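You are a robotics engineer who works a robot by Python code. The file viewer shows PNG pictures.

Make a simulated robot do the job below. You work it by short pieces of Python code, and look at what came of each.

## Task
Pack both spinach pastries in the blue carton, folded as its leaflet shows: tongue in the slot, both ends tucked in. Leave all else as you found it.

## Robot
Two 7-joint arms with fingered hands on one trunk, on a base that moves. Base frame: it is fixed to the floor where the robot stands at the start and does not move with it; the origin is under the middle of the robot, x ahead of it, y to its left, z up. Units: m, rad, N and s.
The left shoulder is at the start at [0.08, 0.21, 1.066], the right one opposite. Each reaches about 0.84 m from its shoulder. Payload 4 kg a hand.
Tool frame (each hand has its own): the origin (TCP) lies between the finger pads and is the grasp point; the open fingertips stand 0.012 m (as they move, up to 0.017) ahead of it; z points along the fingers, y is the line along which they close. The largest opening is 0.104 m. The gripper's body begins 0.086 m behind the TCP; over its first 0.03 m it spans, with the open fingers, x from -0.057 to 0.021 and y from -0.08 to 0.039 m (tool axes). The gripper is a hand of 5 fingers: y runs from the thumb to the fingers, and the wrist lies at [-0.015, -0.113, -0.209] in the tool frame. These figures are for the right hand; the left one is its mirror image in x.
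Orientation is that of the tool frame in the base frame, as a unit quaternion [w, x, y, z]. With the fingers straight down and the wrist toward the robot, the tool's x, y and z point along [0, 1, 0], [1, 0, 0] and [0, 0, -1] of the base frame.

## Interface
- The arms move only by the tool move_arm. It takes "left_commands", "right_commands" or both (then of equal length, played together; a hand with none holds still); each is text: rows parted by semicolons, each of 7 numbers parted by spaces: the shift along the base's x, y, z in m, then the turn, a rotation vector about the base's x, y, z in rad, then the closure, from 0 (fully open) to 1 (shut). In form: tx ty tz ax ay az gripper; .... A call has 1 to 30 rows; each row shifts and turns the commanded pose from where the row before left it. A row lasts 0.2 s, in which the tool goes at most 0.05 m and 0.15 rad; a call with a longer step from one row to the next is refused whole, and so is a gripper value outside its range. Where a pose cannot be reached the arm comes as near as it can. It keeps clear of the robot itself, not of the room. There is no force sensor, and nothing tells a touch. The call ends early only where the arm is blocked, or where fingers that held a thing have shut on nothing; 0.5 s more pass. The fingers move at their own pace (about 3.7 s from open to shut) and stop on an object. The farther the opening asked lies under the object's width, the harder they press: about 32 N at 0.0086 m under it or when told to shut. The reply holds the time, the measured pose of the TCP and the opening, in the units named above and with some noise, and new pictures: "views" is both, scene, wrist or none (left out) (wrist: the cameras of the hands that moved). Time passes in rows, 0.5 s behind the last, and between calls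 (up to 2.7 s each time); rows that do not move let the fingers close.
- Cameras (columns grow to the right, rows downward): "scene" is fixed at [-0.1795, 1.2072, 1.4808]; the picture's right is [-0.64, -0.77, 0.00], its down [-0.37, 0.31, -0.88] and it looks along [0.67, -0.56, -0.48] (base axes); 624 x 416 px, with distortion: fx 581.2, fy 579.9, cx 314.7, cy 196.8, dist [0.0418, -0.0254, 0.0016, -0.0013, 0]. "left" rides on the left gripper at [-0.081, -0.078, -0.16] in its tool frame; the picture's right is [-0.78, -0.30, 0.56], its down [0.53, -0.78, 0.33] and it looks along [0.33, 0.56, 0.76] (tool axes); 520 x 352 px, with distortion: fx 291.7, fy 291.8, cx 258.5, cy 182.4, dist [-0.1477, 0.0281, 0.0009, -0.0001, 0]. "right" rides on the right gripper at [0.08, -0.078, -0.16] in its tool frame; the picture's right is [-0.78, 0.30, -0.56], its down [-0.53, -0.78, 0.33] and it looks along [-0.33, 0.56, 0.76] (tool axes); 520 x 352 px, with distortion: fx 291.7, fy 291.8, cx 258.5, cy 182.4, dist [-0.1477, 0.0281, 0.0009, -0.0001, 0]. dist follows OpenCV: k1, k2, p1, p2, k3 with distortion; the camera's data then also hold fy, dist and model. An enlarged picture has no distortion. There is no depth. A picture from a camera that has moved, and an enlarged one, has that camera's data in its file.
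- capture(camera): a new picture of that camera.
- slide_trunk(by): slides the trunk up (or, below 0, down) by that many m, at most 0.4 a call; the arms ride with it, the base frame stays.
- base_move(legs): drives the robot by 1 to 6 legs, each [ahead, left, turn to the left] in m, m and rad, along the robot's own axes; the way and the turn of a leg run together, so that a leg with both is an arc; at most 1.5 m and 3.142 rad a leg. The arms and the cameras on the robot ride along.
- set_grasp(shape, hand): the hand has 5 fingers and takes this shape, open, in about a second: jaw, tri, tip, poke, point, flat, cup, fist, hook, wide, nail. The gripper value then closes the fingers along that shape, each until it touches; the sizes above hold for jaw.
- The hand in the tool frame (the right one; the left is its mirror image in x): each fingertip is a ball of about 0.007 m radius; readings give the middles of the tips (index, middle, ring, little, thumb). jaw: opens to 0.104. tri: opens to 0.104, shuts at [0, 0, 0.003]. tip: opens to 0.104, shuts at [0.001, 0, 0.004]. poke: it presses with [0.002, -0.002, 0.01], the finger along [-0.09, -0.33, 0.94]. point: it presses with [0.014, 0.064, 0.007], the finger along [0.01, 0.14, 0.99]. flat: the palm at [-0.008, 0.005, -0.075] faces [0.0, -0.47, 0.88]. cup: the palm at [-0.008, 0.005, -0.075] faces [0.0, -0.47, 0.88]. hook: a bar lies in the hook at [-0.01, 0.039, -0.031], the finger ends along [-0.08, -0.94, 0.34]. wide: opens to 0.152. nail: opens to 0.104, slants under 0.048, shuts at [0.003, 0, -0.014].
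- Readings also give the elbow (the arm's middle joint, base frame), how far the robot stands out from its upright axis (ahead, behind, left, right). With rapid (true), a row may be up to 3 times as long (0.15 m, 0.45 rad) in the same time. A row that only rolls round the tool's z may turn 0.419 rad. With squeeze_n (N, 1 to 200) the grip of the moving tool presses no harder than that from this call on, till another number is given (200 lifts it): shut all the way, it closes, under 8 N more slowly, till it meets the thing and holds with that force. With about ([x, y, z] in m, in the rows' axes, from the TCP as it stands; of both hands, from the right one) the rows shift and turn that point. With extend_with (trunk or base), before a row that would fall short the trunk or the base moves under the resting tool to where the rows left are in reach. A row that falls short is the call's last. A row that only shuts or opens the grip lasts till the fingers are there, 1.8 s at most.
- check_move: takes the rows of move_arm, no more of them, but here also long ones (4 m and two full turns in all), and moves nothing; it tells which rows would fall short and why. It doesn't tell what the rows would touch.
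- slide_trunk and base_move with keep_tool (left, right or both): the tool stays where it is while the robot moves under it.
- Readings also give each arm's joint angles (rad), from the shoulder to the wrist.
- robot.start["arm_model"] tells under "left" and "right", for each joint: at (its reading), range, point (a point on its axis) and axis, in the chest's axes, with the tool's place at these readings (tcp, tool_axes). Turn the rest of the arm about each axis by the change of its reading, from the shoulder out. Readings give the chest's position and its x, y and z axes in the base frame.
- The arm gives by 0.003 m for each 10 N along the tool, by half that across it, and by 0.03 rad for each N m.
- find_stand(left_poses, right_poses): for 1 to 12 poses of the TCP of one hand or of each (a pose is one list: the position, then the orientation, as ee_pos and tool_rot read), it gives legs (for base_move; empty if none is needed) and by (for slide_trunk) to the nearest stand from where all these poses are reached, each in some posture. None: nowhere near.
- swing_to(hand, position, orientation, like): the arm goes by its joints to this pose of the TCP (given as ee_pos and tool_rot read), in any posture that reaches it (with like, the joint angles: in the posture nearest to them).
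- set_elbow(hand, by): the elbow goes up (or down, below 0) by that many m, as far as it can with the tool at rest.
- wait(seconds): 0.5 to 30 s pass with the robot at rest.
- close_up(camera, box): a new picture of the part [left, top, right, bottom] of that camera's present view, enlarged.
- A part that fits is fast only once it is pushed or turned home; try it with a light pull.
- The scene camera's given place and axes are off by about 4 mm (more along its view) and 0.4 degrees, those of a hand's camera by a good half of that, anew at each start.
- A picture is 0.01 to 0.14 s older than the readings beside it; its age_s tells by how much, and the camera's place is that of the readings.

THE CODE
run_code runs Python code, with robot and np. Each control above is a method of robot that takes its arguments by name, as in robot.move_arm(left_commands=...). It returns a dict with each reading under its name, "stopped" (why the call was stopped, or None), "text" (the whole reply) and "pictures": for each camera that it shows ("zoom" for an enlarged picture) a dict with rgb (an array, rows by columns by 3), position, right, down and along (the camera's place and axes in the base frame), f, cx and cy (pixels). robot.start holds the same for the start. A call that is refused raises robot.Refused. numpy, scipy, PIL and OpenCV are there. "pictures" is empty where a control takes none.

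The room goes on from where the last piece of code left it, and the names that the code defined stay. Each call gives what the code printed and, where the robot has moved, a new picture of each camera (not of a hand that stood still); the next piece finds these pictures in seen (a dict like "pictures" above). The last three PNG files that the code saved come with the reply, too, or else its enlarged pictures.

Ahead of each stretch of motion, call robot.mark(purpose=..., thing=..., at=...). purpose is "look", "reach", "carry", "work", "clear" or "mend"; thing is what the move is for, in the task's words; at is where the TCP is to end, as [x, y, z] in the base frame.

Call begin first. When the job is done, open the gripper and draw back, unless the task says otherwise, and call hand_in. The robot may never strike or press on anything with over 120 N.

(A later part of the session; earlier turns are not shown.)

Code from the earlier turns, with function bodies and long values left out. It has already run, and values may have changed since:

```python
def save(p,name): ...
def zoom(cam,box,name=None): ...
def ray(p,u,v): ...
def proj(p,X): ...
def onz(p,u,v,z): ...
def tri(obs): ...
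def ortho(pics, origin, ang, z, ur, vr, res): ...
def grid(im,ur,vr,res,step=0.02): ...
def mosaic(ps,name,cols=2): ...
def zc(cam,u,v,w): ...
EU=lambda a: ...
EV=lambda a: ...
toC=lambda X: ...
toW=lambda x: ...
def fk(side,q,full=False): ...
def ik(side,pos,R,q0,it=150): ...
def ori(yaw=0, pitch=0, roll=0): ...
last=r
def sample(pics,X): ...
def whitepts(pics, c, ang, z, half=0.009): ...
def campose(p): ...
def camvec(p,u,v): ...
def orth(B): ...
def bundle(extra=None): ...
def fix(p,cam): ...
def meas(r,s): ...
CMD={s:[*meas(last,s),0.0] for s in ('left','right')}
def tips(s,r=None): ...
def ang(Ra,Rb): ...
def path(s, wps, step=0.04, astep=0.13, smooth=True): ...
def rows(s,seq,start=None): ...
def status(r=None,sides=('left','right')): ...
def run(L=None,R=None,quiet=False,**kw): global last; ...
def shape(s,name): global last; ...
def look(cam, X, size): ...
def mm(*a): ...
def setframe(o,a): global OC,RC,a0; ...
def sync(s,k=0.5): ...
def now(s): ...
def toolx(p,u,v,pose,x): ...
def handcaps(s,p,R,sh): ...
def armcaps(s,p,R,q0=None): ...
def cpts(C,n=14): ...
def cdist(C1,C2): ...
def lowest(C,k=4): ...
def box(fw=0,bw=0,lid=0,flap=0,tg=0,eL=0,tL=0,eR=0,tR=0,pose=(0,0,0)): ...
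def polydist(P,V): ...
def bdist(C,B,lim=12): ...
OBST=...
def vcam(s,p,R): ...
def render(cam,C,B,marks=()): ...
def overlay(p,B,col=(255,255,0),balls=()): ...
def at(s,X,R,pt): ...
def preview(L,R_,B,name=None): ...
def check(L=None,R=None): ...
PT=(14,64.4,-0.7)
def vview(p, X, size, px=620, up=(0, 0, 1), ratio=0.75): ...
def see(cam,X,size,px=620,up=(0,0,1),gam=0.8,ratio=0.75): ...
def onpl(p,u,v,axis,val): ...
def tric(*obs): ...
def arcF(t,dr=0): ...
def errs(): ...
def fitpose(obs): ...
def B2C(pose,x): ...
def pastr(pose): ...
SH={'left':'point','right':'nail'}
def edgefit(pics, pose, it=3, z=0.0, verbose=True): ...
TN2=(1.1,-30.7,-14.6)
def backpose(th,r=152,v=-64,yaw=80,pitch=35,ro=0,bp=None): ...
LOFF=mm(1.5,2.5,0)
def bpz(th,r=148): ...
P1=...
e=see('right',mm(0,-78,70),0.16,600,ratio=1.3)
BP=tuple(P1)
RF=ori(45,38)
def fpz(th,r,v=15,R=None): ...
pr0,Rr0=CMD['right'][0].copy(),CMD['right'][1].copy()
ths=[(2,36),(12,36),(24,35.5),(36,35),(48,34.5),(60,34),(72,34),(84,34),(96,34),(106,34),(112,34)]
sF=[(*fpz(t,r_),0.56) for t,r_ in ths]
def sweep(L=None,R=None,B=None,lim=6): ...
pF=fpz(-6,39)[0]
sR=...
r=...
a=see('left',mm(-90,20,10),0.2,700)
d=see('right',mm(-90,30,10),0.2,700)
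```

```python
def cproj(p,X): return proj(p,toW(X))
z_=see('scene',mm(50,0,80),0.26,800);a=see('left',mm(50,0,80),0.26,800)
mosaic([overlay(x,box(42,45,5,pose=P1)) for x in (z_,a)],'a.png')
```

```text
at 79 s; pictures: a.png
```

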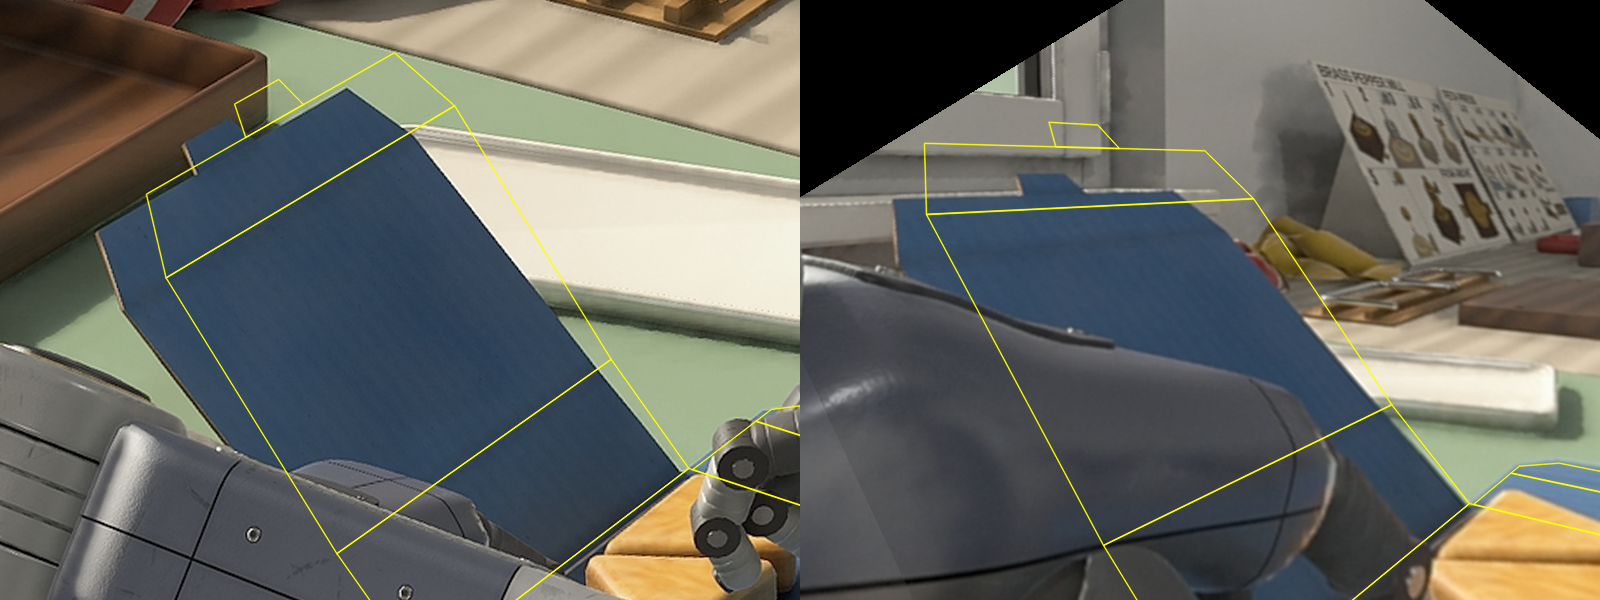

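```python
def touch(s,p,R,poly,nrm,gap=1.5,parts=None):
    # shift p along nrm until the hand's nearest part is 'gap' mm from poly
    p=p+nrm*0.01
    for k in range(6):
        H=[h for h in handcaps(s,p,R,SH[s]) if parts is None or any(x in h[0] for x in parts)];P,rr,n=cpts(H)
        p=p-nrm*((polydist(P,poly)-rr).min()-gap/1000)
    return p
ths=[(62,34.5,38),(74,34,38),(86,34,37),(98,34,35),(108,34,33),(118,34,31),(126,34,30),(132,34,30)]
sF=[]
for t,r_,pi in ths:
    p,R=fpz(t,r_,v=15-max(0,t-70)*0.1,R=ori(45-max(0,t-70)*0.15,pi));nr=np.array([-np.sin(np.radians(t)),0,-np.cos(np.radians(t))])
    sF.append((touch('right',p,R,box(t,pose=BP)['fw'],nr,1.0,['th']),R,0.56))
sweep(None,sF,lambda i:dict(box(ths[i][0],43,0,pose=BP),**pastr(BP)))
if check(R=sF):
    r=run(R=sF);errs()
    P1=edgefit([look('left',mm(-58,20,0),0.2)],BP)
    a=see('left',mm(-80,30,15),0.16,700);d=see('right',mm(-90,30,10),0.2,700);z_=see('scene',mm(50,0,80),0.26,700)
    mosaic([overlay(x,box(128,43,0,pose=P1)) for x in (a,d,z_)],'a.png')
```

```text
0 {'fw': (1.0, 'r_th2')}
1 {'fw': (1.0, 'r_th2')}
2 {'fw': (1.0, 'r_th2')}
3 {'fw': (1.0, 'r_th2')}
4 {'fw': (1.0, 'r_th2')}
5 {'fw': (1.0, 'r_th2')}
6 {'fw': (1.0, 'r_th2')}
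7 {'fw': (1.0, 'r_th2'), 'A': (4.0, 'r_th2')}
min LR (14.4, 'l_idx0', 'r_idx2', 7) end q {'left': array([ 1.09,  0.62, -1.39,  1.34,  1.53, -1.37, -1.51]), 'right': array([ 0.22, -0.39, -0.68,  1.87,  0.21, -0.44, -0.49])}
every row is in reach
t 80.7 stopped None
right pos [-66.3  31.3  34.4] err [0.5 0.6 0.4] rot [-0.002  0.001 -0.004] w 0.0448 q [0.485, -0.508, -0.796, 1.878, 0.393, -0.48, -0.833]
  tool tips [[1.3, 29.6, -14.0], [-8.9, -4.1, -47.4], [-25.3, -7.2, -54.7], [-35.6, -7.6, -62.2], [1.2, -30.0, -15.2]]
  tips [[-51.8, 43.2, 61.3], [-83.3, 8.3, 73.5], [-78.9, -8.7, 78.3], [-76.3, -19.5, 84.6], [-94.3, 12.8, 32.7]]
errL [-1.8159 -4.4608  5.4218] errR [1.0903 0.617  0.4126]
pose [-54.07  -1.99   2.08] n 11 nv 9 res 0.02
at 81 s; pictures: scene, right, left, a.png
```

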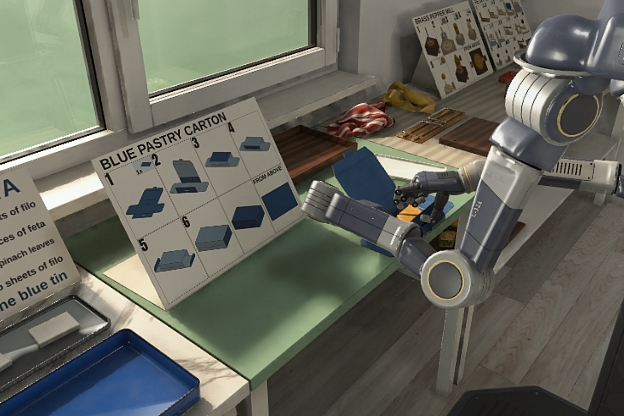

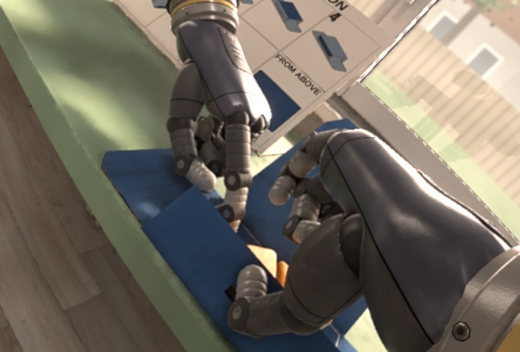

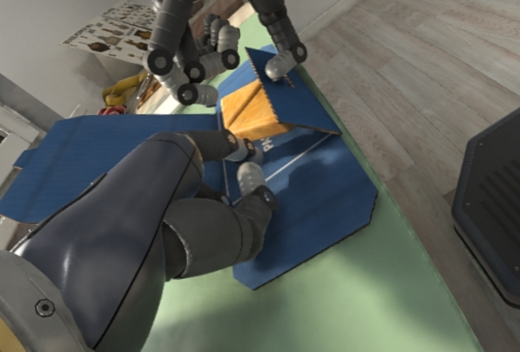

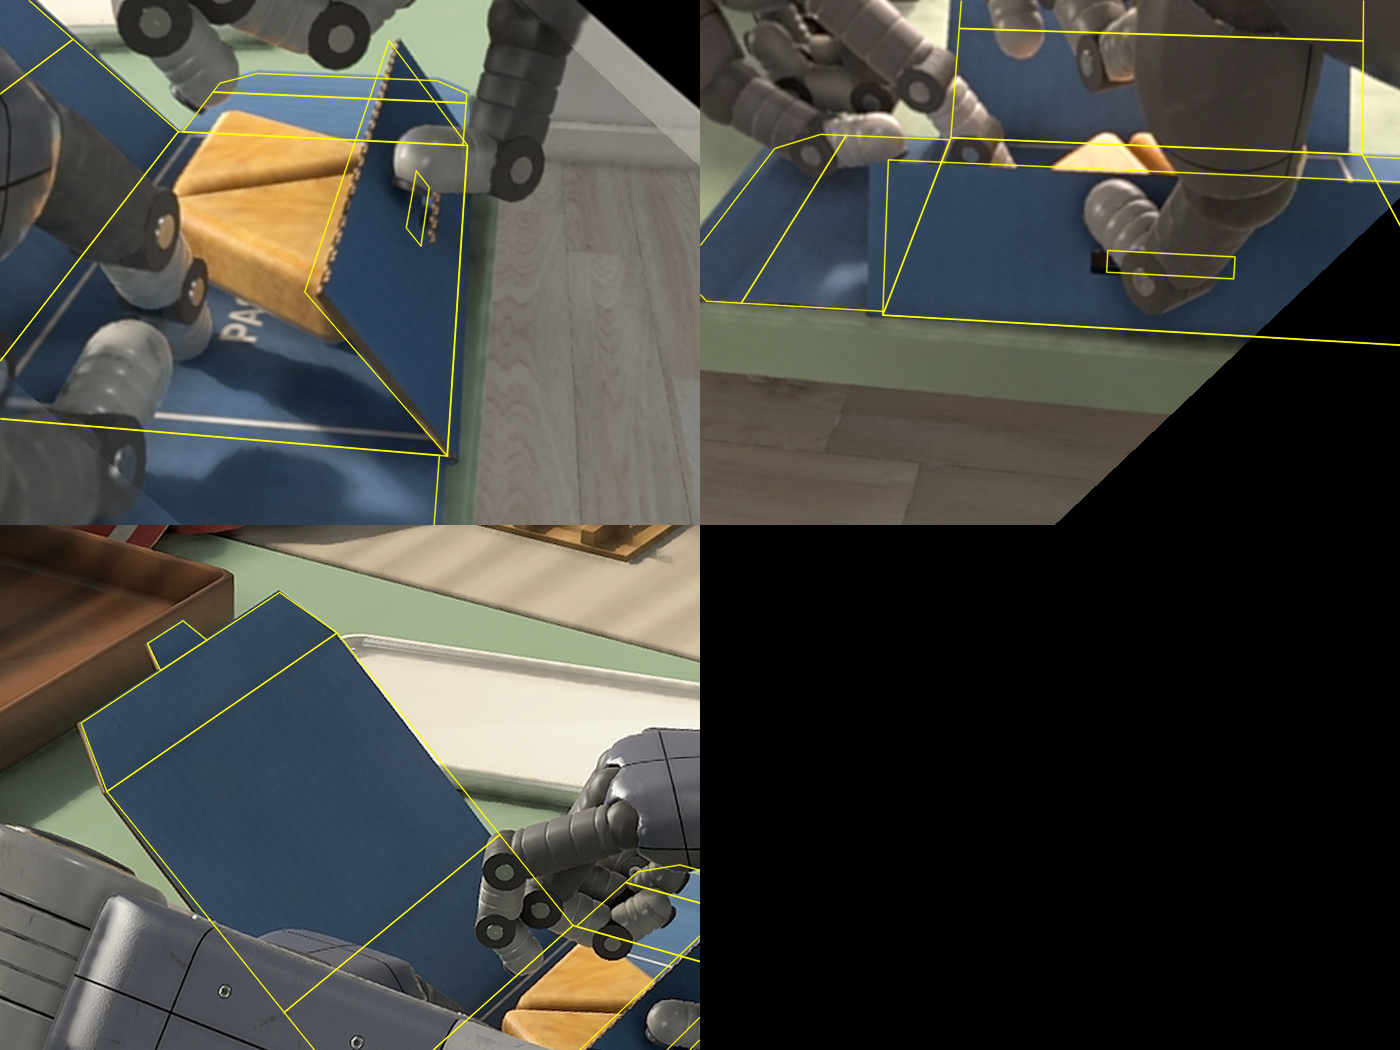

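```python
BP=(-54.8,0.5,2.0)
pr0,Rr0=CMD['right'][0].copy(),CMD['right'][1].copy()
r=run(R=path('right',[(pr0+mm(5.5,0,-3.5),Rr0,0.56,2),(None,None,None,10)]))
a=see('left',mm(-80,60,15),0.11,700)
sF=[]
for t,r_,pi in [(122,34,30),(108,34,30),(92,34,30),(76,34,30),(60,35,30),(50,36,30)]:
    p,R=fpz(t,r_,v=11,R=Rr0);sF.append((p,R,0.56))
r=run(R=sF);errs()
P1=edgefit([look('left',mm(-58,20,0),0.2)],BP)
b=see('left',mm(-90,50,15),0.14,700)
mosaic([overlay(a,box(133,43,0,pose=P1)),overlay(b,box(75,43,0,pose=P1))],'a.png')
```

```text
t 83.4 stopped None
right pos [-61.6  29.6  31.7] err [-0.3 -1.   1.2] rot [-0.002  0.004 -0.004] w 0.0454 q [0.494, -0.487, -0.803, 1.861, 0.398, -0.48, -0.826]
  tool tips [[1.3, 29.6, -14.0], [-8.9, -4.1, -47.4], [-25.3, -7.2, -54.7], [-35.6, -7.6, -62.2], [0.6, -30.8, -14.9]]
  tips [[-47.1, 41.5, 58.6], [-78.5, 6.6, 70.9], [-74.1, -10.4, 75.6], [-71.4, -21.1, 82.0], [-89.8, 10.3, 29.4]]
t 85.2 stopped None
right pos [-107.7   27.8   25.4] err [-0.8  0.2  1.3] rot [-0.004  0.001 -0.005] w 0.0454 q [0.288, -0.618, -0.644, 1.916, 0.466, -0.37, -0.911]
  tool tips [[1.3, 29.6, -14.0], [-8.9, -4.1, -47.4], [-25.3, -7.2, -54.7], [-35.6, -7.6, -62.2], [0.6, -30.8, -14.9]]
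  tips [[-93.3, 39.8, 52.3], [-124.8, 4.9, 64.5], [-120.4, -12.1, 69.4], [-117.8, -22.8, 75.7], [-135.9, 8.5, 23.0]]
errL [-2.4375 -4.3153  4.6408] errR [-1.3098  0.2647  0.8053]
pose [-55.48  -0.13   2.06] n 23 nv 10 res 0.03
at 85 s; pictures: scene, right, left, a.png
```

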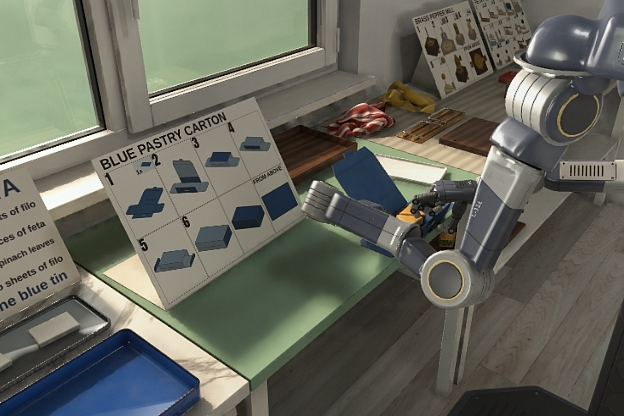

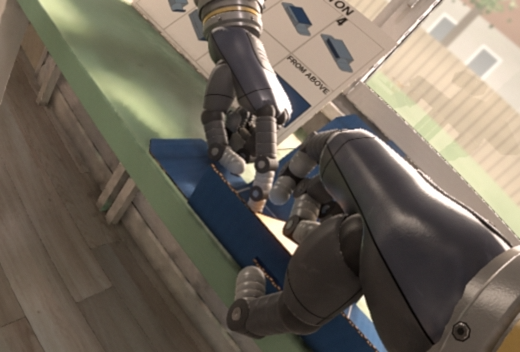

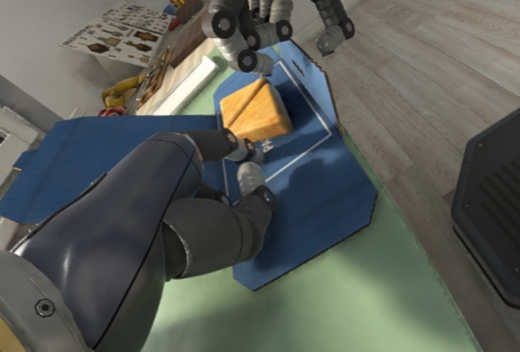

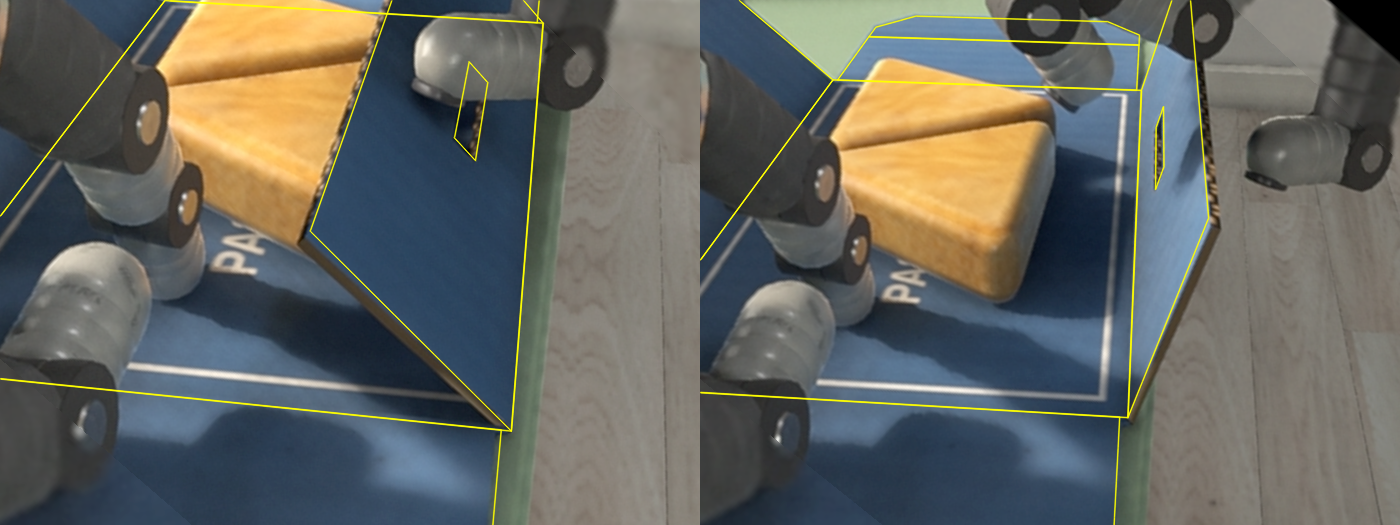

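```python
BP=tuple(P1)
RLp=ori(-45,6)
def lidpress(th,r=101,v=-35,dz=0):
    t=np.radians(th);c=B2C(BP,(49.5+r*np.cos(t)-7*np.sin(t),v,r*np.sin(t)+7*np.cos(t)+dz))
    return at('left',c,RLp,PT)+LOFF
RFl=ori(80,28)
def flapz(th,r=19,v=-63,R=None):
    t=np.radians(th);c=B2C(BP,(196.5+r*np.cos(t)+9.5*np.sin(t),v,r*np.sin(t)-9.5*np.cos(t)));R=RFl if R is None else R
    return at('right',c,R,TN2),R
ims=[]
preview((lidpress(43),RLp,'point'),(flapz(54)[0]+mm(0,-80,20),RFl,'nail'),dict(box(75,43,pose=BP),**pastr(BP)))
for t in (54,90,153):
    im=preview((lidpress(0),RLp,'point'),(*flapz(t),'nail'),dict(box(75,0,0,t,pose=BP),**pastr(BP)))
    if t!=90: ims+=im
mosaic(ims,'a.png',3)
pl0,Rl0=CMD['left'][0].copy(),CMD['left'][1].copy();pr0,Rr0=CMD['right'][0].copy(),CMD['right'][1].copy()
pW=flapz(54)[0]+mm(-4,-80,22)
sR=path('right',[(pr0+mm(-4,-25,35),ori(38,27),0.56,2),(mm(-30,-100,62),ori(55,12),0.56,4),(pW,RFl,0.56,6)])
sL=path('left',[(pl0+mm(0,2,12),Rl0,0,1),(pl0+mm(-2,3,50),ori(-82,12),0,2),(lidpress(62,v=-20),RLp,0,5),(lidpress(46),RLp,0,2)])+[(lidpress(t),RLp,0) for t in (40,33,26,20,15,12,10.5)]
sweep(sL[:11],sR,dict(box(75,43,pose=BP),**pastr(BP)))
check(sL,sR+[(flapz(54)[0]+mm(-2,-40,8),RFl,0.56),(*flapz(54),0.56)])
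```

```text
L (array([ 0.71,  0.47, -1.13,  1.74,  0.63, -1.19, -0.24]), 0.0, 0.82) [(66.7, 'l_idx2'), (84.0, 'l_idx1'), (84.7, 'l_th1')] {'lid': (-1.4, 'l_idx2')} {}
R (array([ 0.19,  0.93, -0.27,  0.39,  1.39, -1.38, -1.77]), 0.0, 0.36) [(16.6, 'r_th1'), (18.6, 'r_th2'), (50.3, 'r_idx2')] {} {'tray': (5.6, 'r_th1')}
  LR (100.2, 'l_idx2', 'r_idx1')
L (array([ 0.63,  0.45, -1.08,  1.48,  0.66, -0.99, -0.39]), 0.0, 1.02) [(-0.3, 'l_idx2'), (16.9, 'l_idx1'), (17.7, 'l_th1')] {'lid': (-0.3, 'l_idx2')} {}
R (array([ 0.03,  0.94, -0.33,  0.32,  1.49, -1.21, -1.78]), 0.0, 0.28) [(-3.4, 'r_th1'), (-1.4, 'r_th2'), (30.3, 'r_idx2')] {'lid': (6.5, 'r_th1'), 'flap': (0.7, 'r_th2'), 'tg': (3.8, 'r_idx2')} {}
  LR (55.0, 'l_idx2', 'r_th2')
L (array([ 0.63,  0.45, -1.08,  1.48,  0.66, -0.99, -0.39]), 0.0, 1.02) [(-0.3, 'l_idx2'), (16.9, 'l_idx1'), (17.7, 'l_th1')] {'lid': (-0.3, 'l_idx2')} {}
R (array([ 0.07,  0.87, -0.37,  0.48,  1.48, -1.22, -1.69]), 0.0, 0.44) [(5.8, 'r_th1'), (7.8, 'r_th2'), (39.5, 'r_idx2')] {'lid': (7.2, 'r_th1'), 'flap': (-0.5, 'r_th2')} {}
  LR (47.8, 'l_idx2', 'r_th2')
L (array([ 0.63,  0.45, -1.08,  1.48,  0.66, -0.99, -0.39]), 0.0, 1.02) [(-0.3, 'l_idx2'), (16.9, 'l_idx1'), (17.7, 'l_th1')] {'lid': (-0.3, 'l_idx2')} {}
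R (array([ 0.12,  0.76, -0.39,  0.66,  1.44, -1.22, -1.61]), 0.0, 0.62) [(3.9, 'r_th1'), (5.9, 'r_th2'), (37.6, 'r_idx2')] {'lid': (4.6, 'r_th1'), 'flap': (-0.4, 'r_th2')} {}
  LR (29.9, 'l_idx2', 'r_th2')
0 {'base': (5.7, 'l_idx2')}
8 {'lid': (4.2, 'r_idx2')}
9 {'lid': (-7.3, 'r_idx1'), 'flap': (-3.1, 'r_idx1')}
10 {'lid': (3.9, 'l_idx2')}
11 {'lid': (3.9, 'l_idx2')} {'tray': (7.6, 'r_th1')}
min LR (46.2, 'l_idx2', 'r_idx1', 8) end q {'left': array([ 0.77,  0.54, -1.26,  1.76,  0.66, -1.16, -0.17]), 'right': array([ 0.23,  0.92, -0.42,  0.45,  1.5 , -1.36, -1.74])}
every row is in reach
at 85 s; pictures: scene, a.png
```

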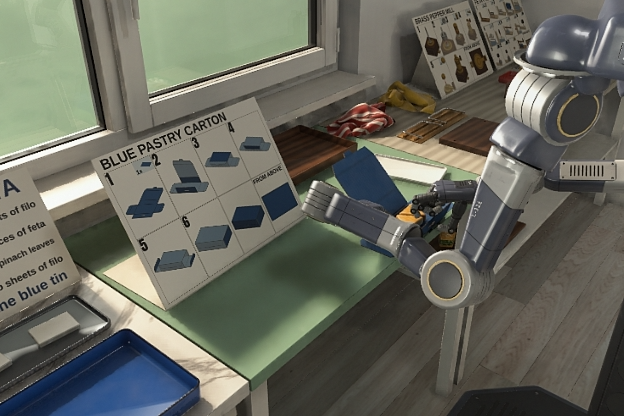

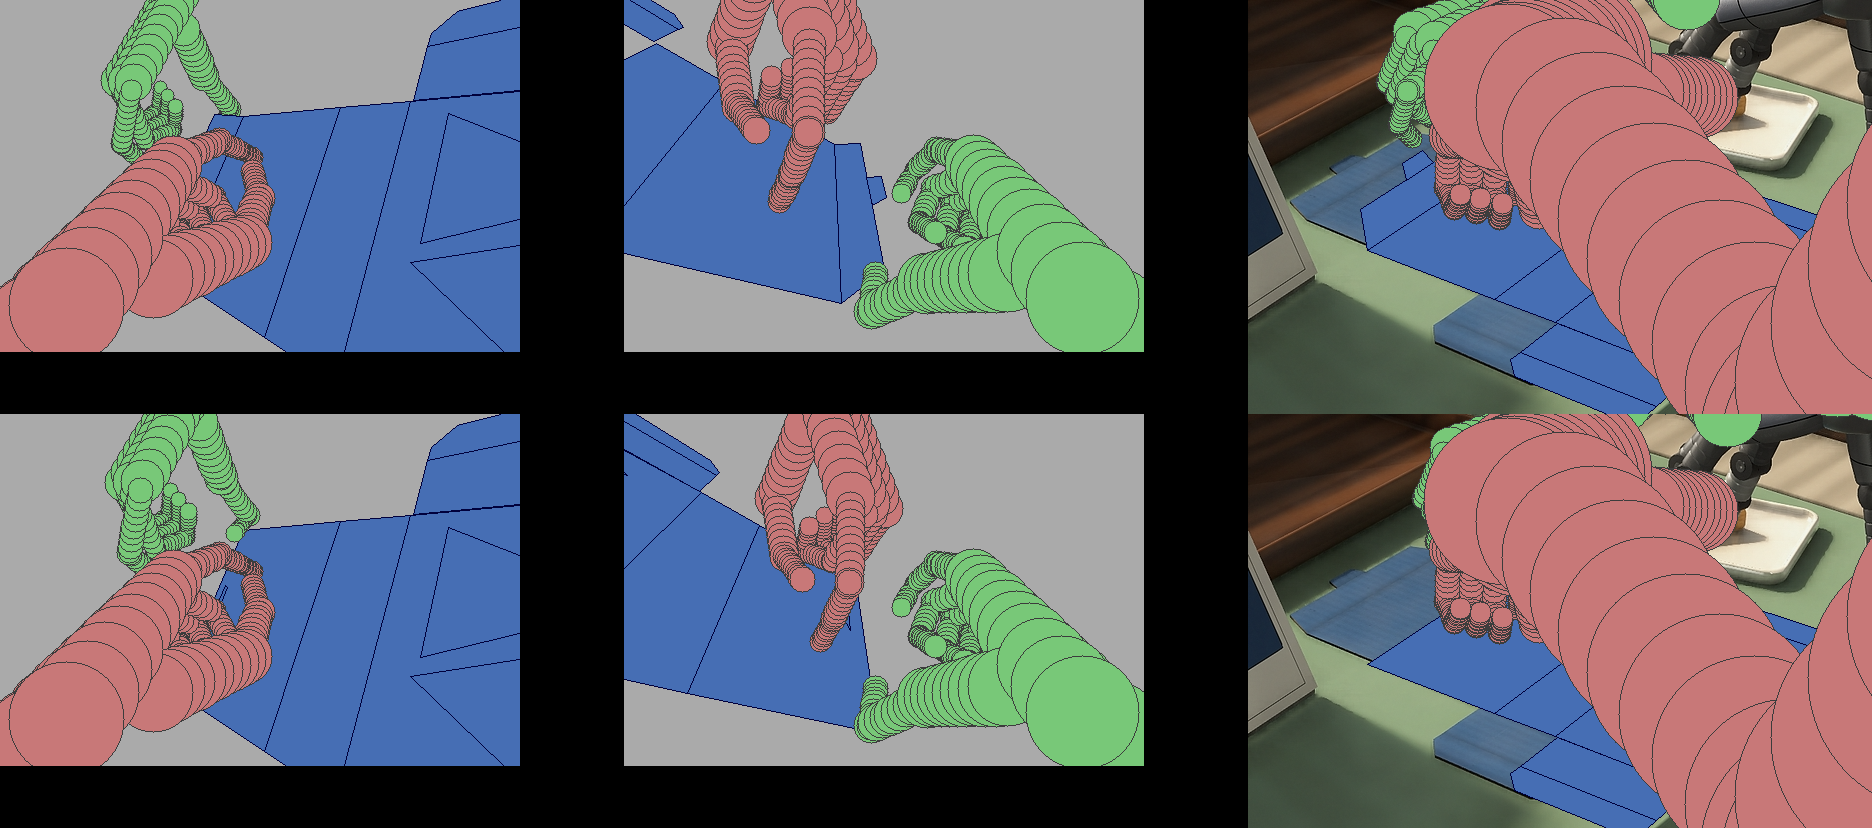

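```python
RFl=ori(80,30)
LP=lambda t,dz=0,v=-36: lidpress(t,r=111,v=v,dz=dz)
pW=flapz(62)[0]+mm(2,-62,14)
sR=path('right',[(pr0+mm(-4,-25,35),ori(38,27),0.56,3),(mm(-30,-120,62),ori(55,12),0.56,5),(pW+mm(-25,-45,22),ori(76,27),0.56,7),(pW,RFl,0.56,3)])
angs=(40,33,26,20,15,12,10.5,10)
sL=path('left',[(pl0+mm(0,2,12),Rl0,0,1),(pl0+mm(-2,3,50),ori(-82,12),0,2),(LP(60,v=-20),RLp,0,5),(LP(46),RLp,0,2)])+[(LP(t),RLp,0) for t in angs]
sweep(sL,sR,lambda i:dict(box(75,43 if i<10 else angs[i-10],pose=BP),**pastr(BP)))
robot.mark(purpose='reach',thing='front flap of the blue carton',at=toW(flapz(62)[0]).tolist())
if check(sL,sR):
    r=run(sL,sR);errs()
    P1=edgefit([look('left',mm(-40,0,0),0.2)],BP)
    a=see('left',mm(130,-70,15),0.16,700);d=see('right',mm(130,-70,15),0.16,700)
    mosaic([overlay(x,box(75,13,-5,pose=P1)) for x in (a,d)],'a.png')
```

```text
0 {'base': (5.7, 'l_idx2')}
15 {'lid': (5.2, 'l_idx2')}
16 {'lid': (2.3, 'l_idx2')} {'tray': (11.4, 'r_th1')}
17 {'lid': (0.4, 'l_idx2')} {'tray': (2.5, 'r_th1')}
Traceback (most recent call last):
  File "code54", line 8, in <module>
    sweep(sL,sR,lambda i:dict(box(75,43 if i<10 else angs[i-10],pose=BP),**pastr(BP)))
    ~~~~~^^^^^^^^^^^^^^^^^^^^^^^^^^^^^^^^^^^^^^^^^^^^^^^^^^^^^^^^^^^^^^^^^^^^^^^^^^^^^
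  File "code49", line 11, in sweep
    Bi=(B(i) if callable(B) else B) or {}
        ~^^^
  File "code54", line 8, in <lambda>
    sweep(sL,sR,lambda i:dict(box(75,43 if i<10 else angs[i-10],pose=BP),**pastr(BP)))
                                                     ~~~~^^^^^^
IndexError: tuple index out of range
at 85 s; pictures: none, as the robot has not moved
```

```python
pW=flapz(62)[0]+mm(2,-60,20)
sR=path('right',[(pr0+mm(-4,-25,35),ori(38,27),0.56,3),(mm(-30,-120,62),ori(55,12),0.56,5),(pW+mm(-25,-45,18),ori(76,27),0.56,8),(pW,RFl,0.56,3)])
n0=len(sL)-len(angs)
sweep(sL,sR,lambda i:dict(box(75,43 if i<n0 else angs[min(i-n0,len(angs)-1)],pose=BP),**pastr(BP)))
robot.mark(purpose='reach',thing='front flap of the blue carton',at=toW(flapz(62)[0]).tolist())
if check(sL,sR):
    r=run(sL,sR);errs()
    P1=edgefit([look('left',mm(-40,0,0),0.2)],BP)
    a=see('left',mm(130,-70,15),0.16,700);d=see('right',mm(130,-70,15),0.16,700)
    mosaic([overlay(x,box(75,13,-5,pose=P1)) for x in (a,d)],'a.png')
```

```text
0 {'base': (5.7, 'l_idx2')}
10 {'lid': (4.4, 'l_idx2')}
11 {'lid': (-1.3, 'l_idx2')}
12 {'lid': (-1.2, 'l_idx2')}
13 {'lid': (-1.0, 'l_idx2')}
14 {'lid': (-0.8, 'l_idx2')}
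15 {'lid': (-0.7, 'l_idx2')}
16 {'lid': (-0.6, 'l_idx2')}
17 {'lid': (-0.6, 'l_idx2')}
18 {'lid': (-0.6, 'l_idx2')} {'tray': (8.8, 'r_th1')}
min LR (42.2, 'l_idx0', 'r_idx1', 0) end q {'left': array([ 0.61,  0.51, -1.09,  1.5 ,  0.69, -1.02, -0.34]), 'right': array([ 0.19,  0.93, -0.4 ,  0.4 ,  1.54, -1.33, -1.76])}
every row is in reach
t 90.1 stopped None
left pos [69.4 24.8 20.5] err [-0.1 -2.4  1.8] rot [-0.001  0.    -0.   ] w 0.0 q [0.621, 0.51, -1.11, 1.518, 0.677, -1.019, -0.316]
  tool tips [[-14.4, 62.3, 0.4], [9.3, -7.1, -57.1], [24.8, -10.6, -62.7], [37.6, -9.3, -66.6], [-17.5, 31.1, -27.2]]
  tips [[103.0, -29.2, 26.7], [66.8, 40.7, 76.6], [74.9, 54.5, 81.7], [84.6, 63.0, 85.7], [76.9, -7.4, 50.9]]
right pos [168.8 -84.   34.3] err [-0.6 -1.7 -0.7] rot [-0.    -0.004 -0.002] w 0.0454 q [0.15, 0.894, -0.176, 0.452, 1.34, -1.382, -1.751]
  tool tips [[1.3, 29.6, -14.0], [-8.9, -4.1, -47.4], [-25.3, -7.2, -54.7], [-35.6, -7.6, -62.2], [0.6, -30.8, -14.9]]
  tips [[170.7, -65.4, 61.3], [172.6, -112.3, 73.4], [187.7, -121.4, 78.2], [197.1, -127.3, 84.5], [162.3, -117.4, 31.8]]
errL [-0.9296 -2.5568  1.1861] errR [ 0.5203 -1.1236  0.7714]
pose [-54.32   5.53   2.29] n 22 nv 9 res 0.04
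at 90 s; pictures: scene, right, left, a.png
```

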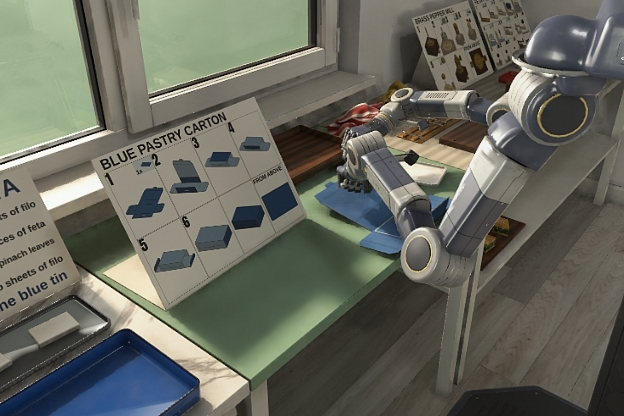

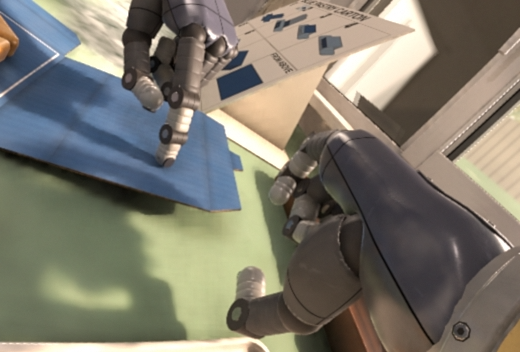

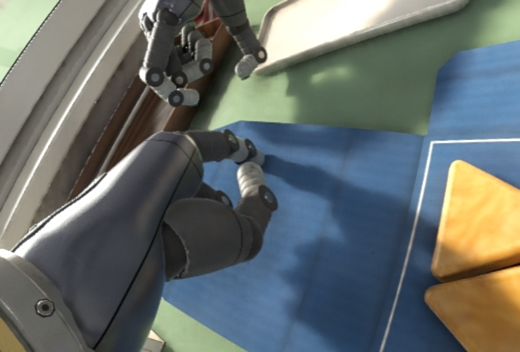

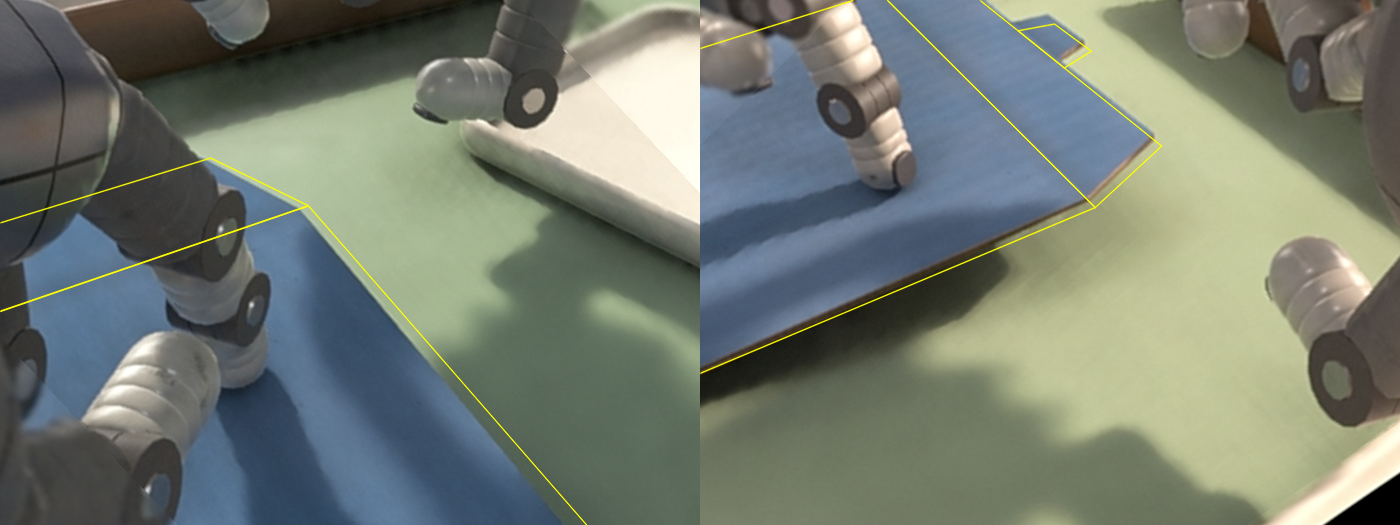

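```python
c1=tric((a,303,207),(d,1088-700,198));c2=tric((a,211,158),(d,1154-700,135));print(c1,c2,box(75,13,-5,pose=P1)['flap']*1000)
BP=(P1[0],P1[1]+1,P1[2])
pU=flapz(62,r=18.5,v=-62)[0];print((pU+RFl@mm(*TN2))*1000)
pr0=CMD['right'][0].copy();pl0=CMD['left'][0].copy()
sR=path('right',[(pU+mm(1,-32,2),RFl,0.56,3),(pU,RFl,0.56,3)])
pP=pl0.copy();pP[0]+=3;pP[2]=LP(0,-6)[2]
sL=path('left',[(pl0,RLp,0,6),(pP,RLp,0,7)])
robot.mark(purpose='work',thing='front flap of the blue carton',at=toW(flapz(153)[0]).tolist())
sweep(None,sR,box(75,13,-5,pose=BP))
if check(sL,sR):
    r=run(sL,sR);errs()
    P1=edgefit([look('left',mm(-40,0,0),0.2)],BP)
    a=see('left',mm(135,-60,10),0.12,700);d=see('right',mm(135,-60,10),0.12,700)
    mosaic([overlay(x,box(75,0,0,60,pose=P1)) for x in (a,d)],'a.png')
```

```text
(array([142. , -64.3,  25.5]), array([0.4, 0.4])) (array([166. , -52.4,  30.1]), array([0.8, 0.8])) [[143.056  -66.3416  24.3613]
 [168.1051 -53.3305  27.952 ]
 [162.6955  81.9614  27.952 ]
 [136.6876  92.9311  24.3613]]
[161.5607 -46.8876  11.8746]
0 {'tray': (11.6, 'r_th1')}
2 (-0.1, 'r_th1')
3 (-1.2, 'r_th1')
4 (-1.9, 'r_th1')
5 {'lid': (5.9, 'r_th1'), 'flap': (2.2, 'r_th1'), 'tg': (5.5, 'r_idx2')} (-2.1, 'r_th1')
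min LR (46.4, 'l_idx0', 'r_palm', 5) end q {'left': array([ 0.59,  0.49, -1.04,  1.51,  0.67, -1.04, -0.35]), 'right': array([-0.01,  0.92, -0.12,  0.33,  1.34, -1.24, -1.79])}
left hand would fall short: row 26, 27, 28, 29, 30 (row 26: joint 4 at its end (1 is at the shoulder); short by 0.01 m and 0.0 rad; no clear posture reaches the last pose from here; it does with the base 0.2 m ahead and 0.0 to the left; with extend_with the robot looks for a place from which the rows are in reach)
at 90 s; pictures: scene
```

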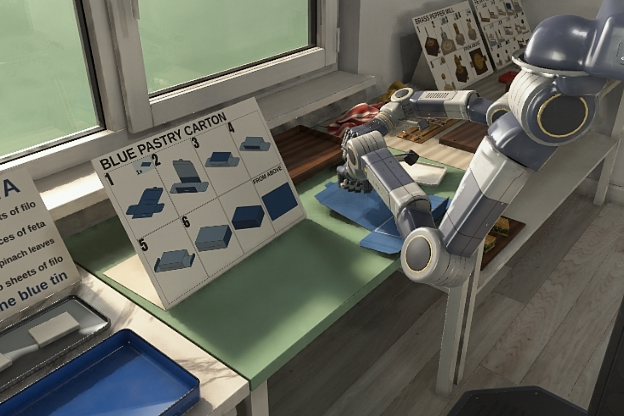

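```python
_run=run
def run(L=None,R=None,**kw):
    for v in (L,R):
        for p,_,_ in (v or []): assert -0.35<p[0]<0.22 and abs(p[1])<0.45 and -0.08<p[2]<0.35,p
    return _run(L,R,**kw)
pP=pl0+mm(3,0,0);pP[2]=LP(0,-6)[2]
sL=path('left',[(pl0,RLp,0,6),(pP,RLp,0,7)])
if check(sL,sR):
    r=run(sL,sR);errs()
    P1=edgefit([look('left',mm(-40,0,0),0.2)],BP)
    a=see('left',mm(135,-60,10),0.12,700);d=see('right',mm(135,-60,10),0.12,700)
    mosaic([overlay(x,box(75,0,0,60,pose=P1)) for x in (a,d)],'a.png')
```

```text
every row is in reach
t 93.2 stopped None
left pos [71.8 26.6  0.3] err [-0.7 -0.6  6.8] rot [-0.028 -0.021 -0.004] w 0.0 q [0.637, 0.473, -1.114, 1.463, 0.705, -0.935, -0.396]
  tool tips [[-14.6, 64.8, -1.3], [9.3, -7.1, -57.1], [24.8, -10.6, -62.7], [37.6, -9.3, -66.6], [-17.5, 31.1, -27.2]]
  tips [[106.5, -29.1, 10.7], [68.0, 44.0, 55.8], [76.1, 57.9, 60.8], [85.7, 66.4, 64.8], [78.5, -4.8, 31.7]]
right pos [166.5 -11.9  14.7] err [-2.   1.8  0.2] rot [-0.    -0.005  0.   ] w 0.0456 q [0.0, 0.895, -0.145, 0.374, 1.36, -1.241, -1.78]
  tool tips [[1.3, 29.6, -14.0], [-8.9, -4.1, -47.4], [-25.3, -7.2, -54.7], [-35.6, -7.6, -62.2], [-0.2, -31.4, -14.4]]
  tips [[168.4, 6.7, 41.7], [170.4, -40.3, 53.8], [185.4, -49.4, 58.6], [194.8, -55.2, 65.0], [160.8, -45.8, 11.5]]
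errL [-0.9321 -3.4322  5.9727] errR [-0.4972  1.4058 -0.2299]
pose [-51.95   0.04   2.24] n 14 nv 8 res 0.62
at 94 s; pictures: scene, right, left, a.png
```

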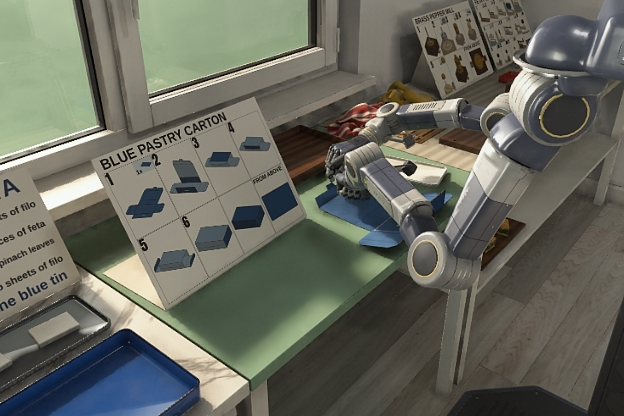

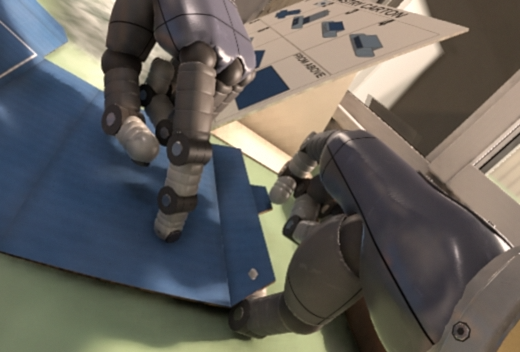

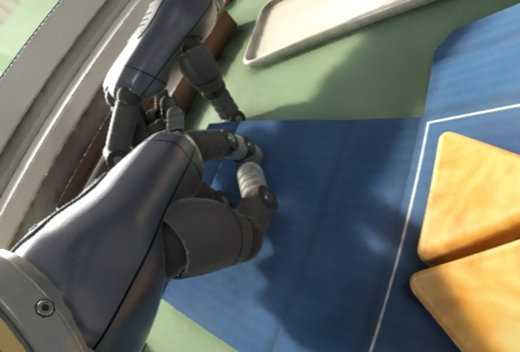

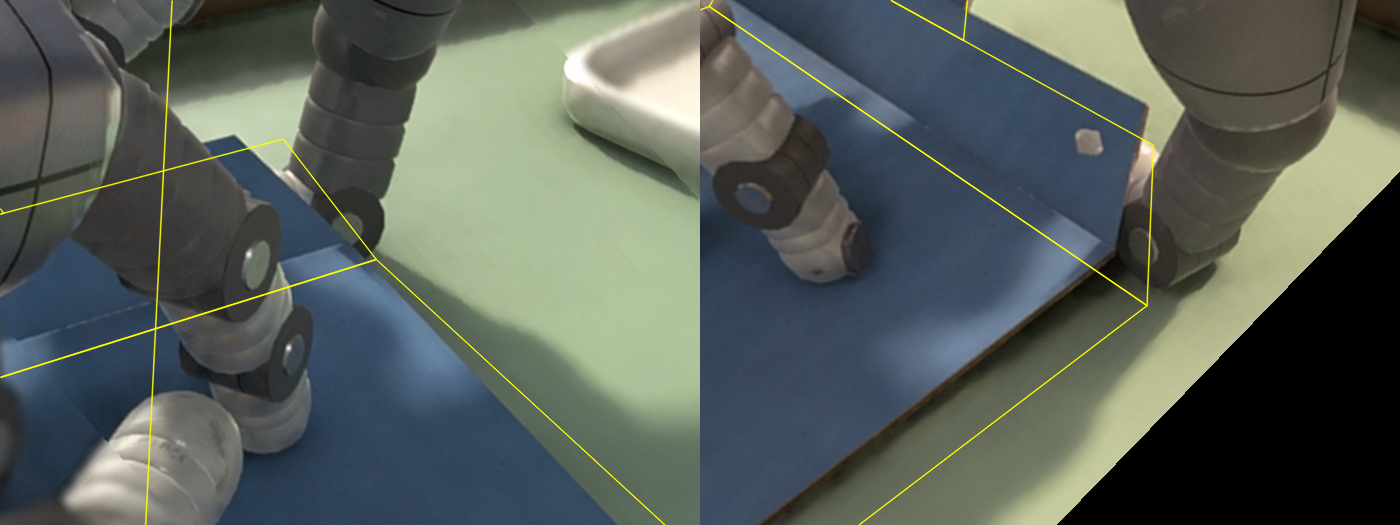

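```python
c1=tric((a,346,243),(d,1115-700,248));c2=tric((a,235,135),(d,1145-700,103));print(c1,c2)
d=see('right',mm(100,0,5),0.24,900);z_=see('scene',mm(30,50,0),0.36,900)
mosaic([overlay(x,box(75,0,0,45,pose=BP)) for x in (d,z_)],'a.png')
```

```text
(array([146.1, -64.2,   7.8]), array([1.3, 1.3])) (array([165.1, -51.9,  23.7]), array([1.2, 1.2]))
at 94 s; pictures: a.png
```

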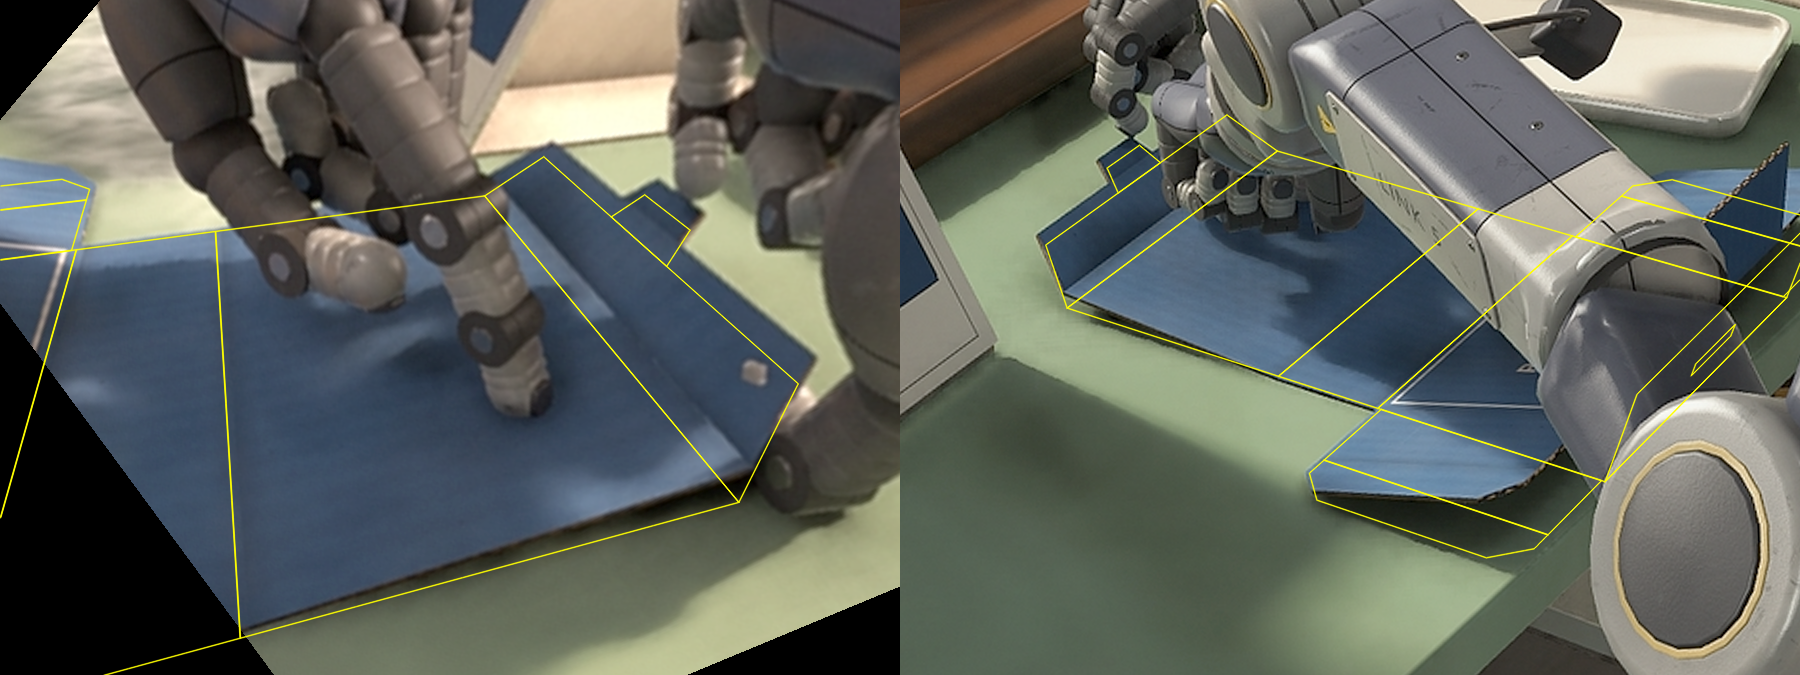

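```python
def ballR(u,w,v=-47.5,R=None): 
    R=RFl if R is None else R;return (at('right',mm(u,v,w),R,TN2),R,0.56)
sR=[ballR(162,14),ballR(160.5,16),ballR(157.5,17.5),ballR(154,19),ballR(150,20),ballR(146,20.5),ballR(143,20)]
if check(R=sR):
    r=run(R=sR);errs()
    a=see('left',mm(135,-60,10),0.12,700);d=see('right',mm(135,-50,10),0.12,700)
    mosaic([a,d],'a.png')
```

```text
every row is in reach
t 95.5 stopped None
right pos [149.4 -13.7  19.2] err [-0.6  0.6 -3.5] rot [ 0.011 -0.013  0.009] w 0.0444 q [0.021, 0.796, -0.154, 0.555, 1.34, -1.269, -1.71]
  tool tips [[1.3, 29.6, -14.0], [-8.9, -4.1, -47.4], [-25.3, -7.2, -54.7], [-35.6, -7.6, -62.2], [-0.4, -29.5, -14.1]]
  tips [[150.8, 4.6, 46.4], [153.2, -42.5, 58.0], [168.3, -51.5, 62.9], [177.7, -57.3, 69.2], [144.5, -45.9, 16.3]]
errL [-1.7814 -4.2613  4.2097] errR [-0.1127  1.5221 -0.3001]
at 96 s; pictures: scene, right, left, a.png
```

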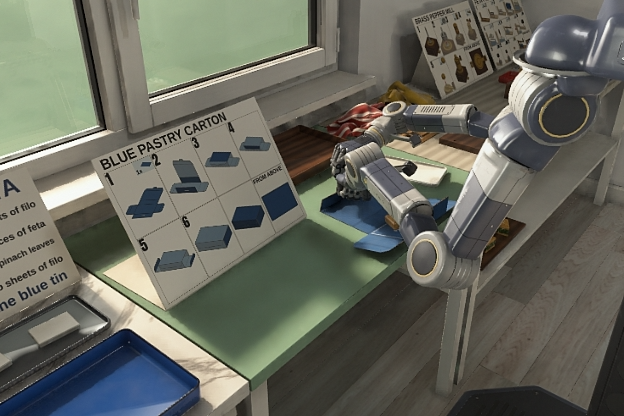

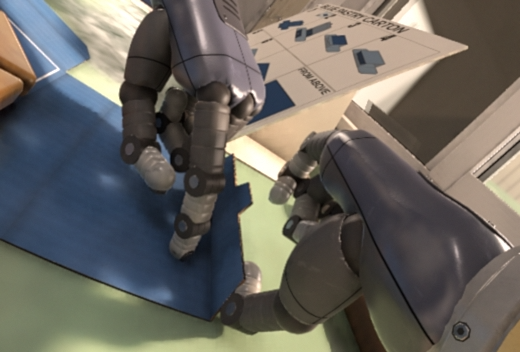

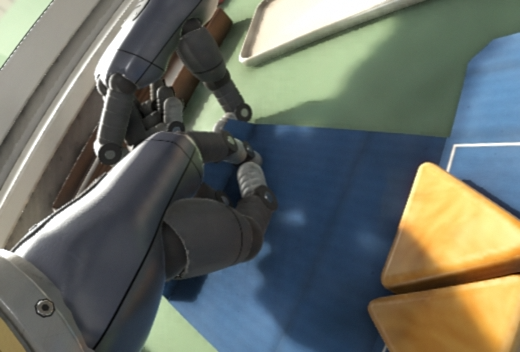

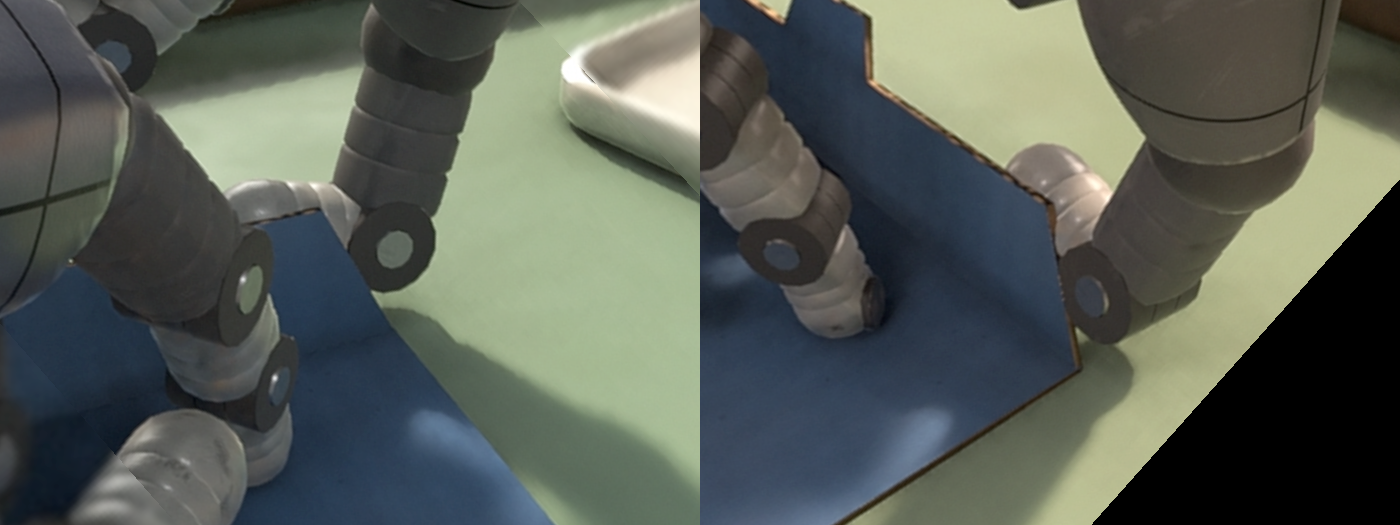

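```python
c1=tric((a,391,326),(d,1076-700,366));c2=tric((a,320,212),(d,1049-700,207));print(c1,c2,onpl(d,1076-700,366,2,0),onpl(d,835-700,522,2,0),onpl(a,391,326,2,0),onpl(a,551,523,2,0))
d=see('right',mm(60,0,5),0.3,900);z_=see('scene',mm(20,50,0),0.36,900);a=see('left',mm(-20,-20,0),0.26,900)
mosaic([d,z_,a],'a.png')
```

```text
(array([127.4, -63.9,   0.3]), array([0.1, 0.1])) (array([132. , -52.6,  24.2]), array([0.5, 0.5])) [127.7 -63.7   0. ] [ 81.3 -61.2   0. ] [127.6 -64.1   0. ] [ 74.  -60.8   0. ]
at 96 s; pictures: a.png
```

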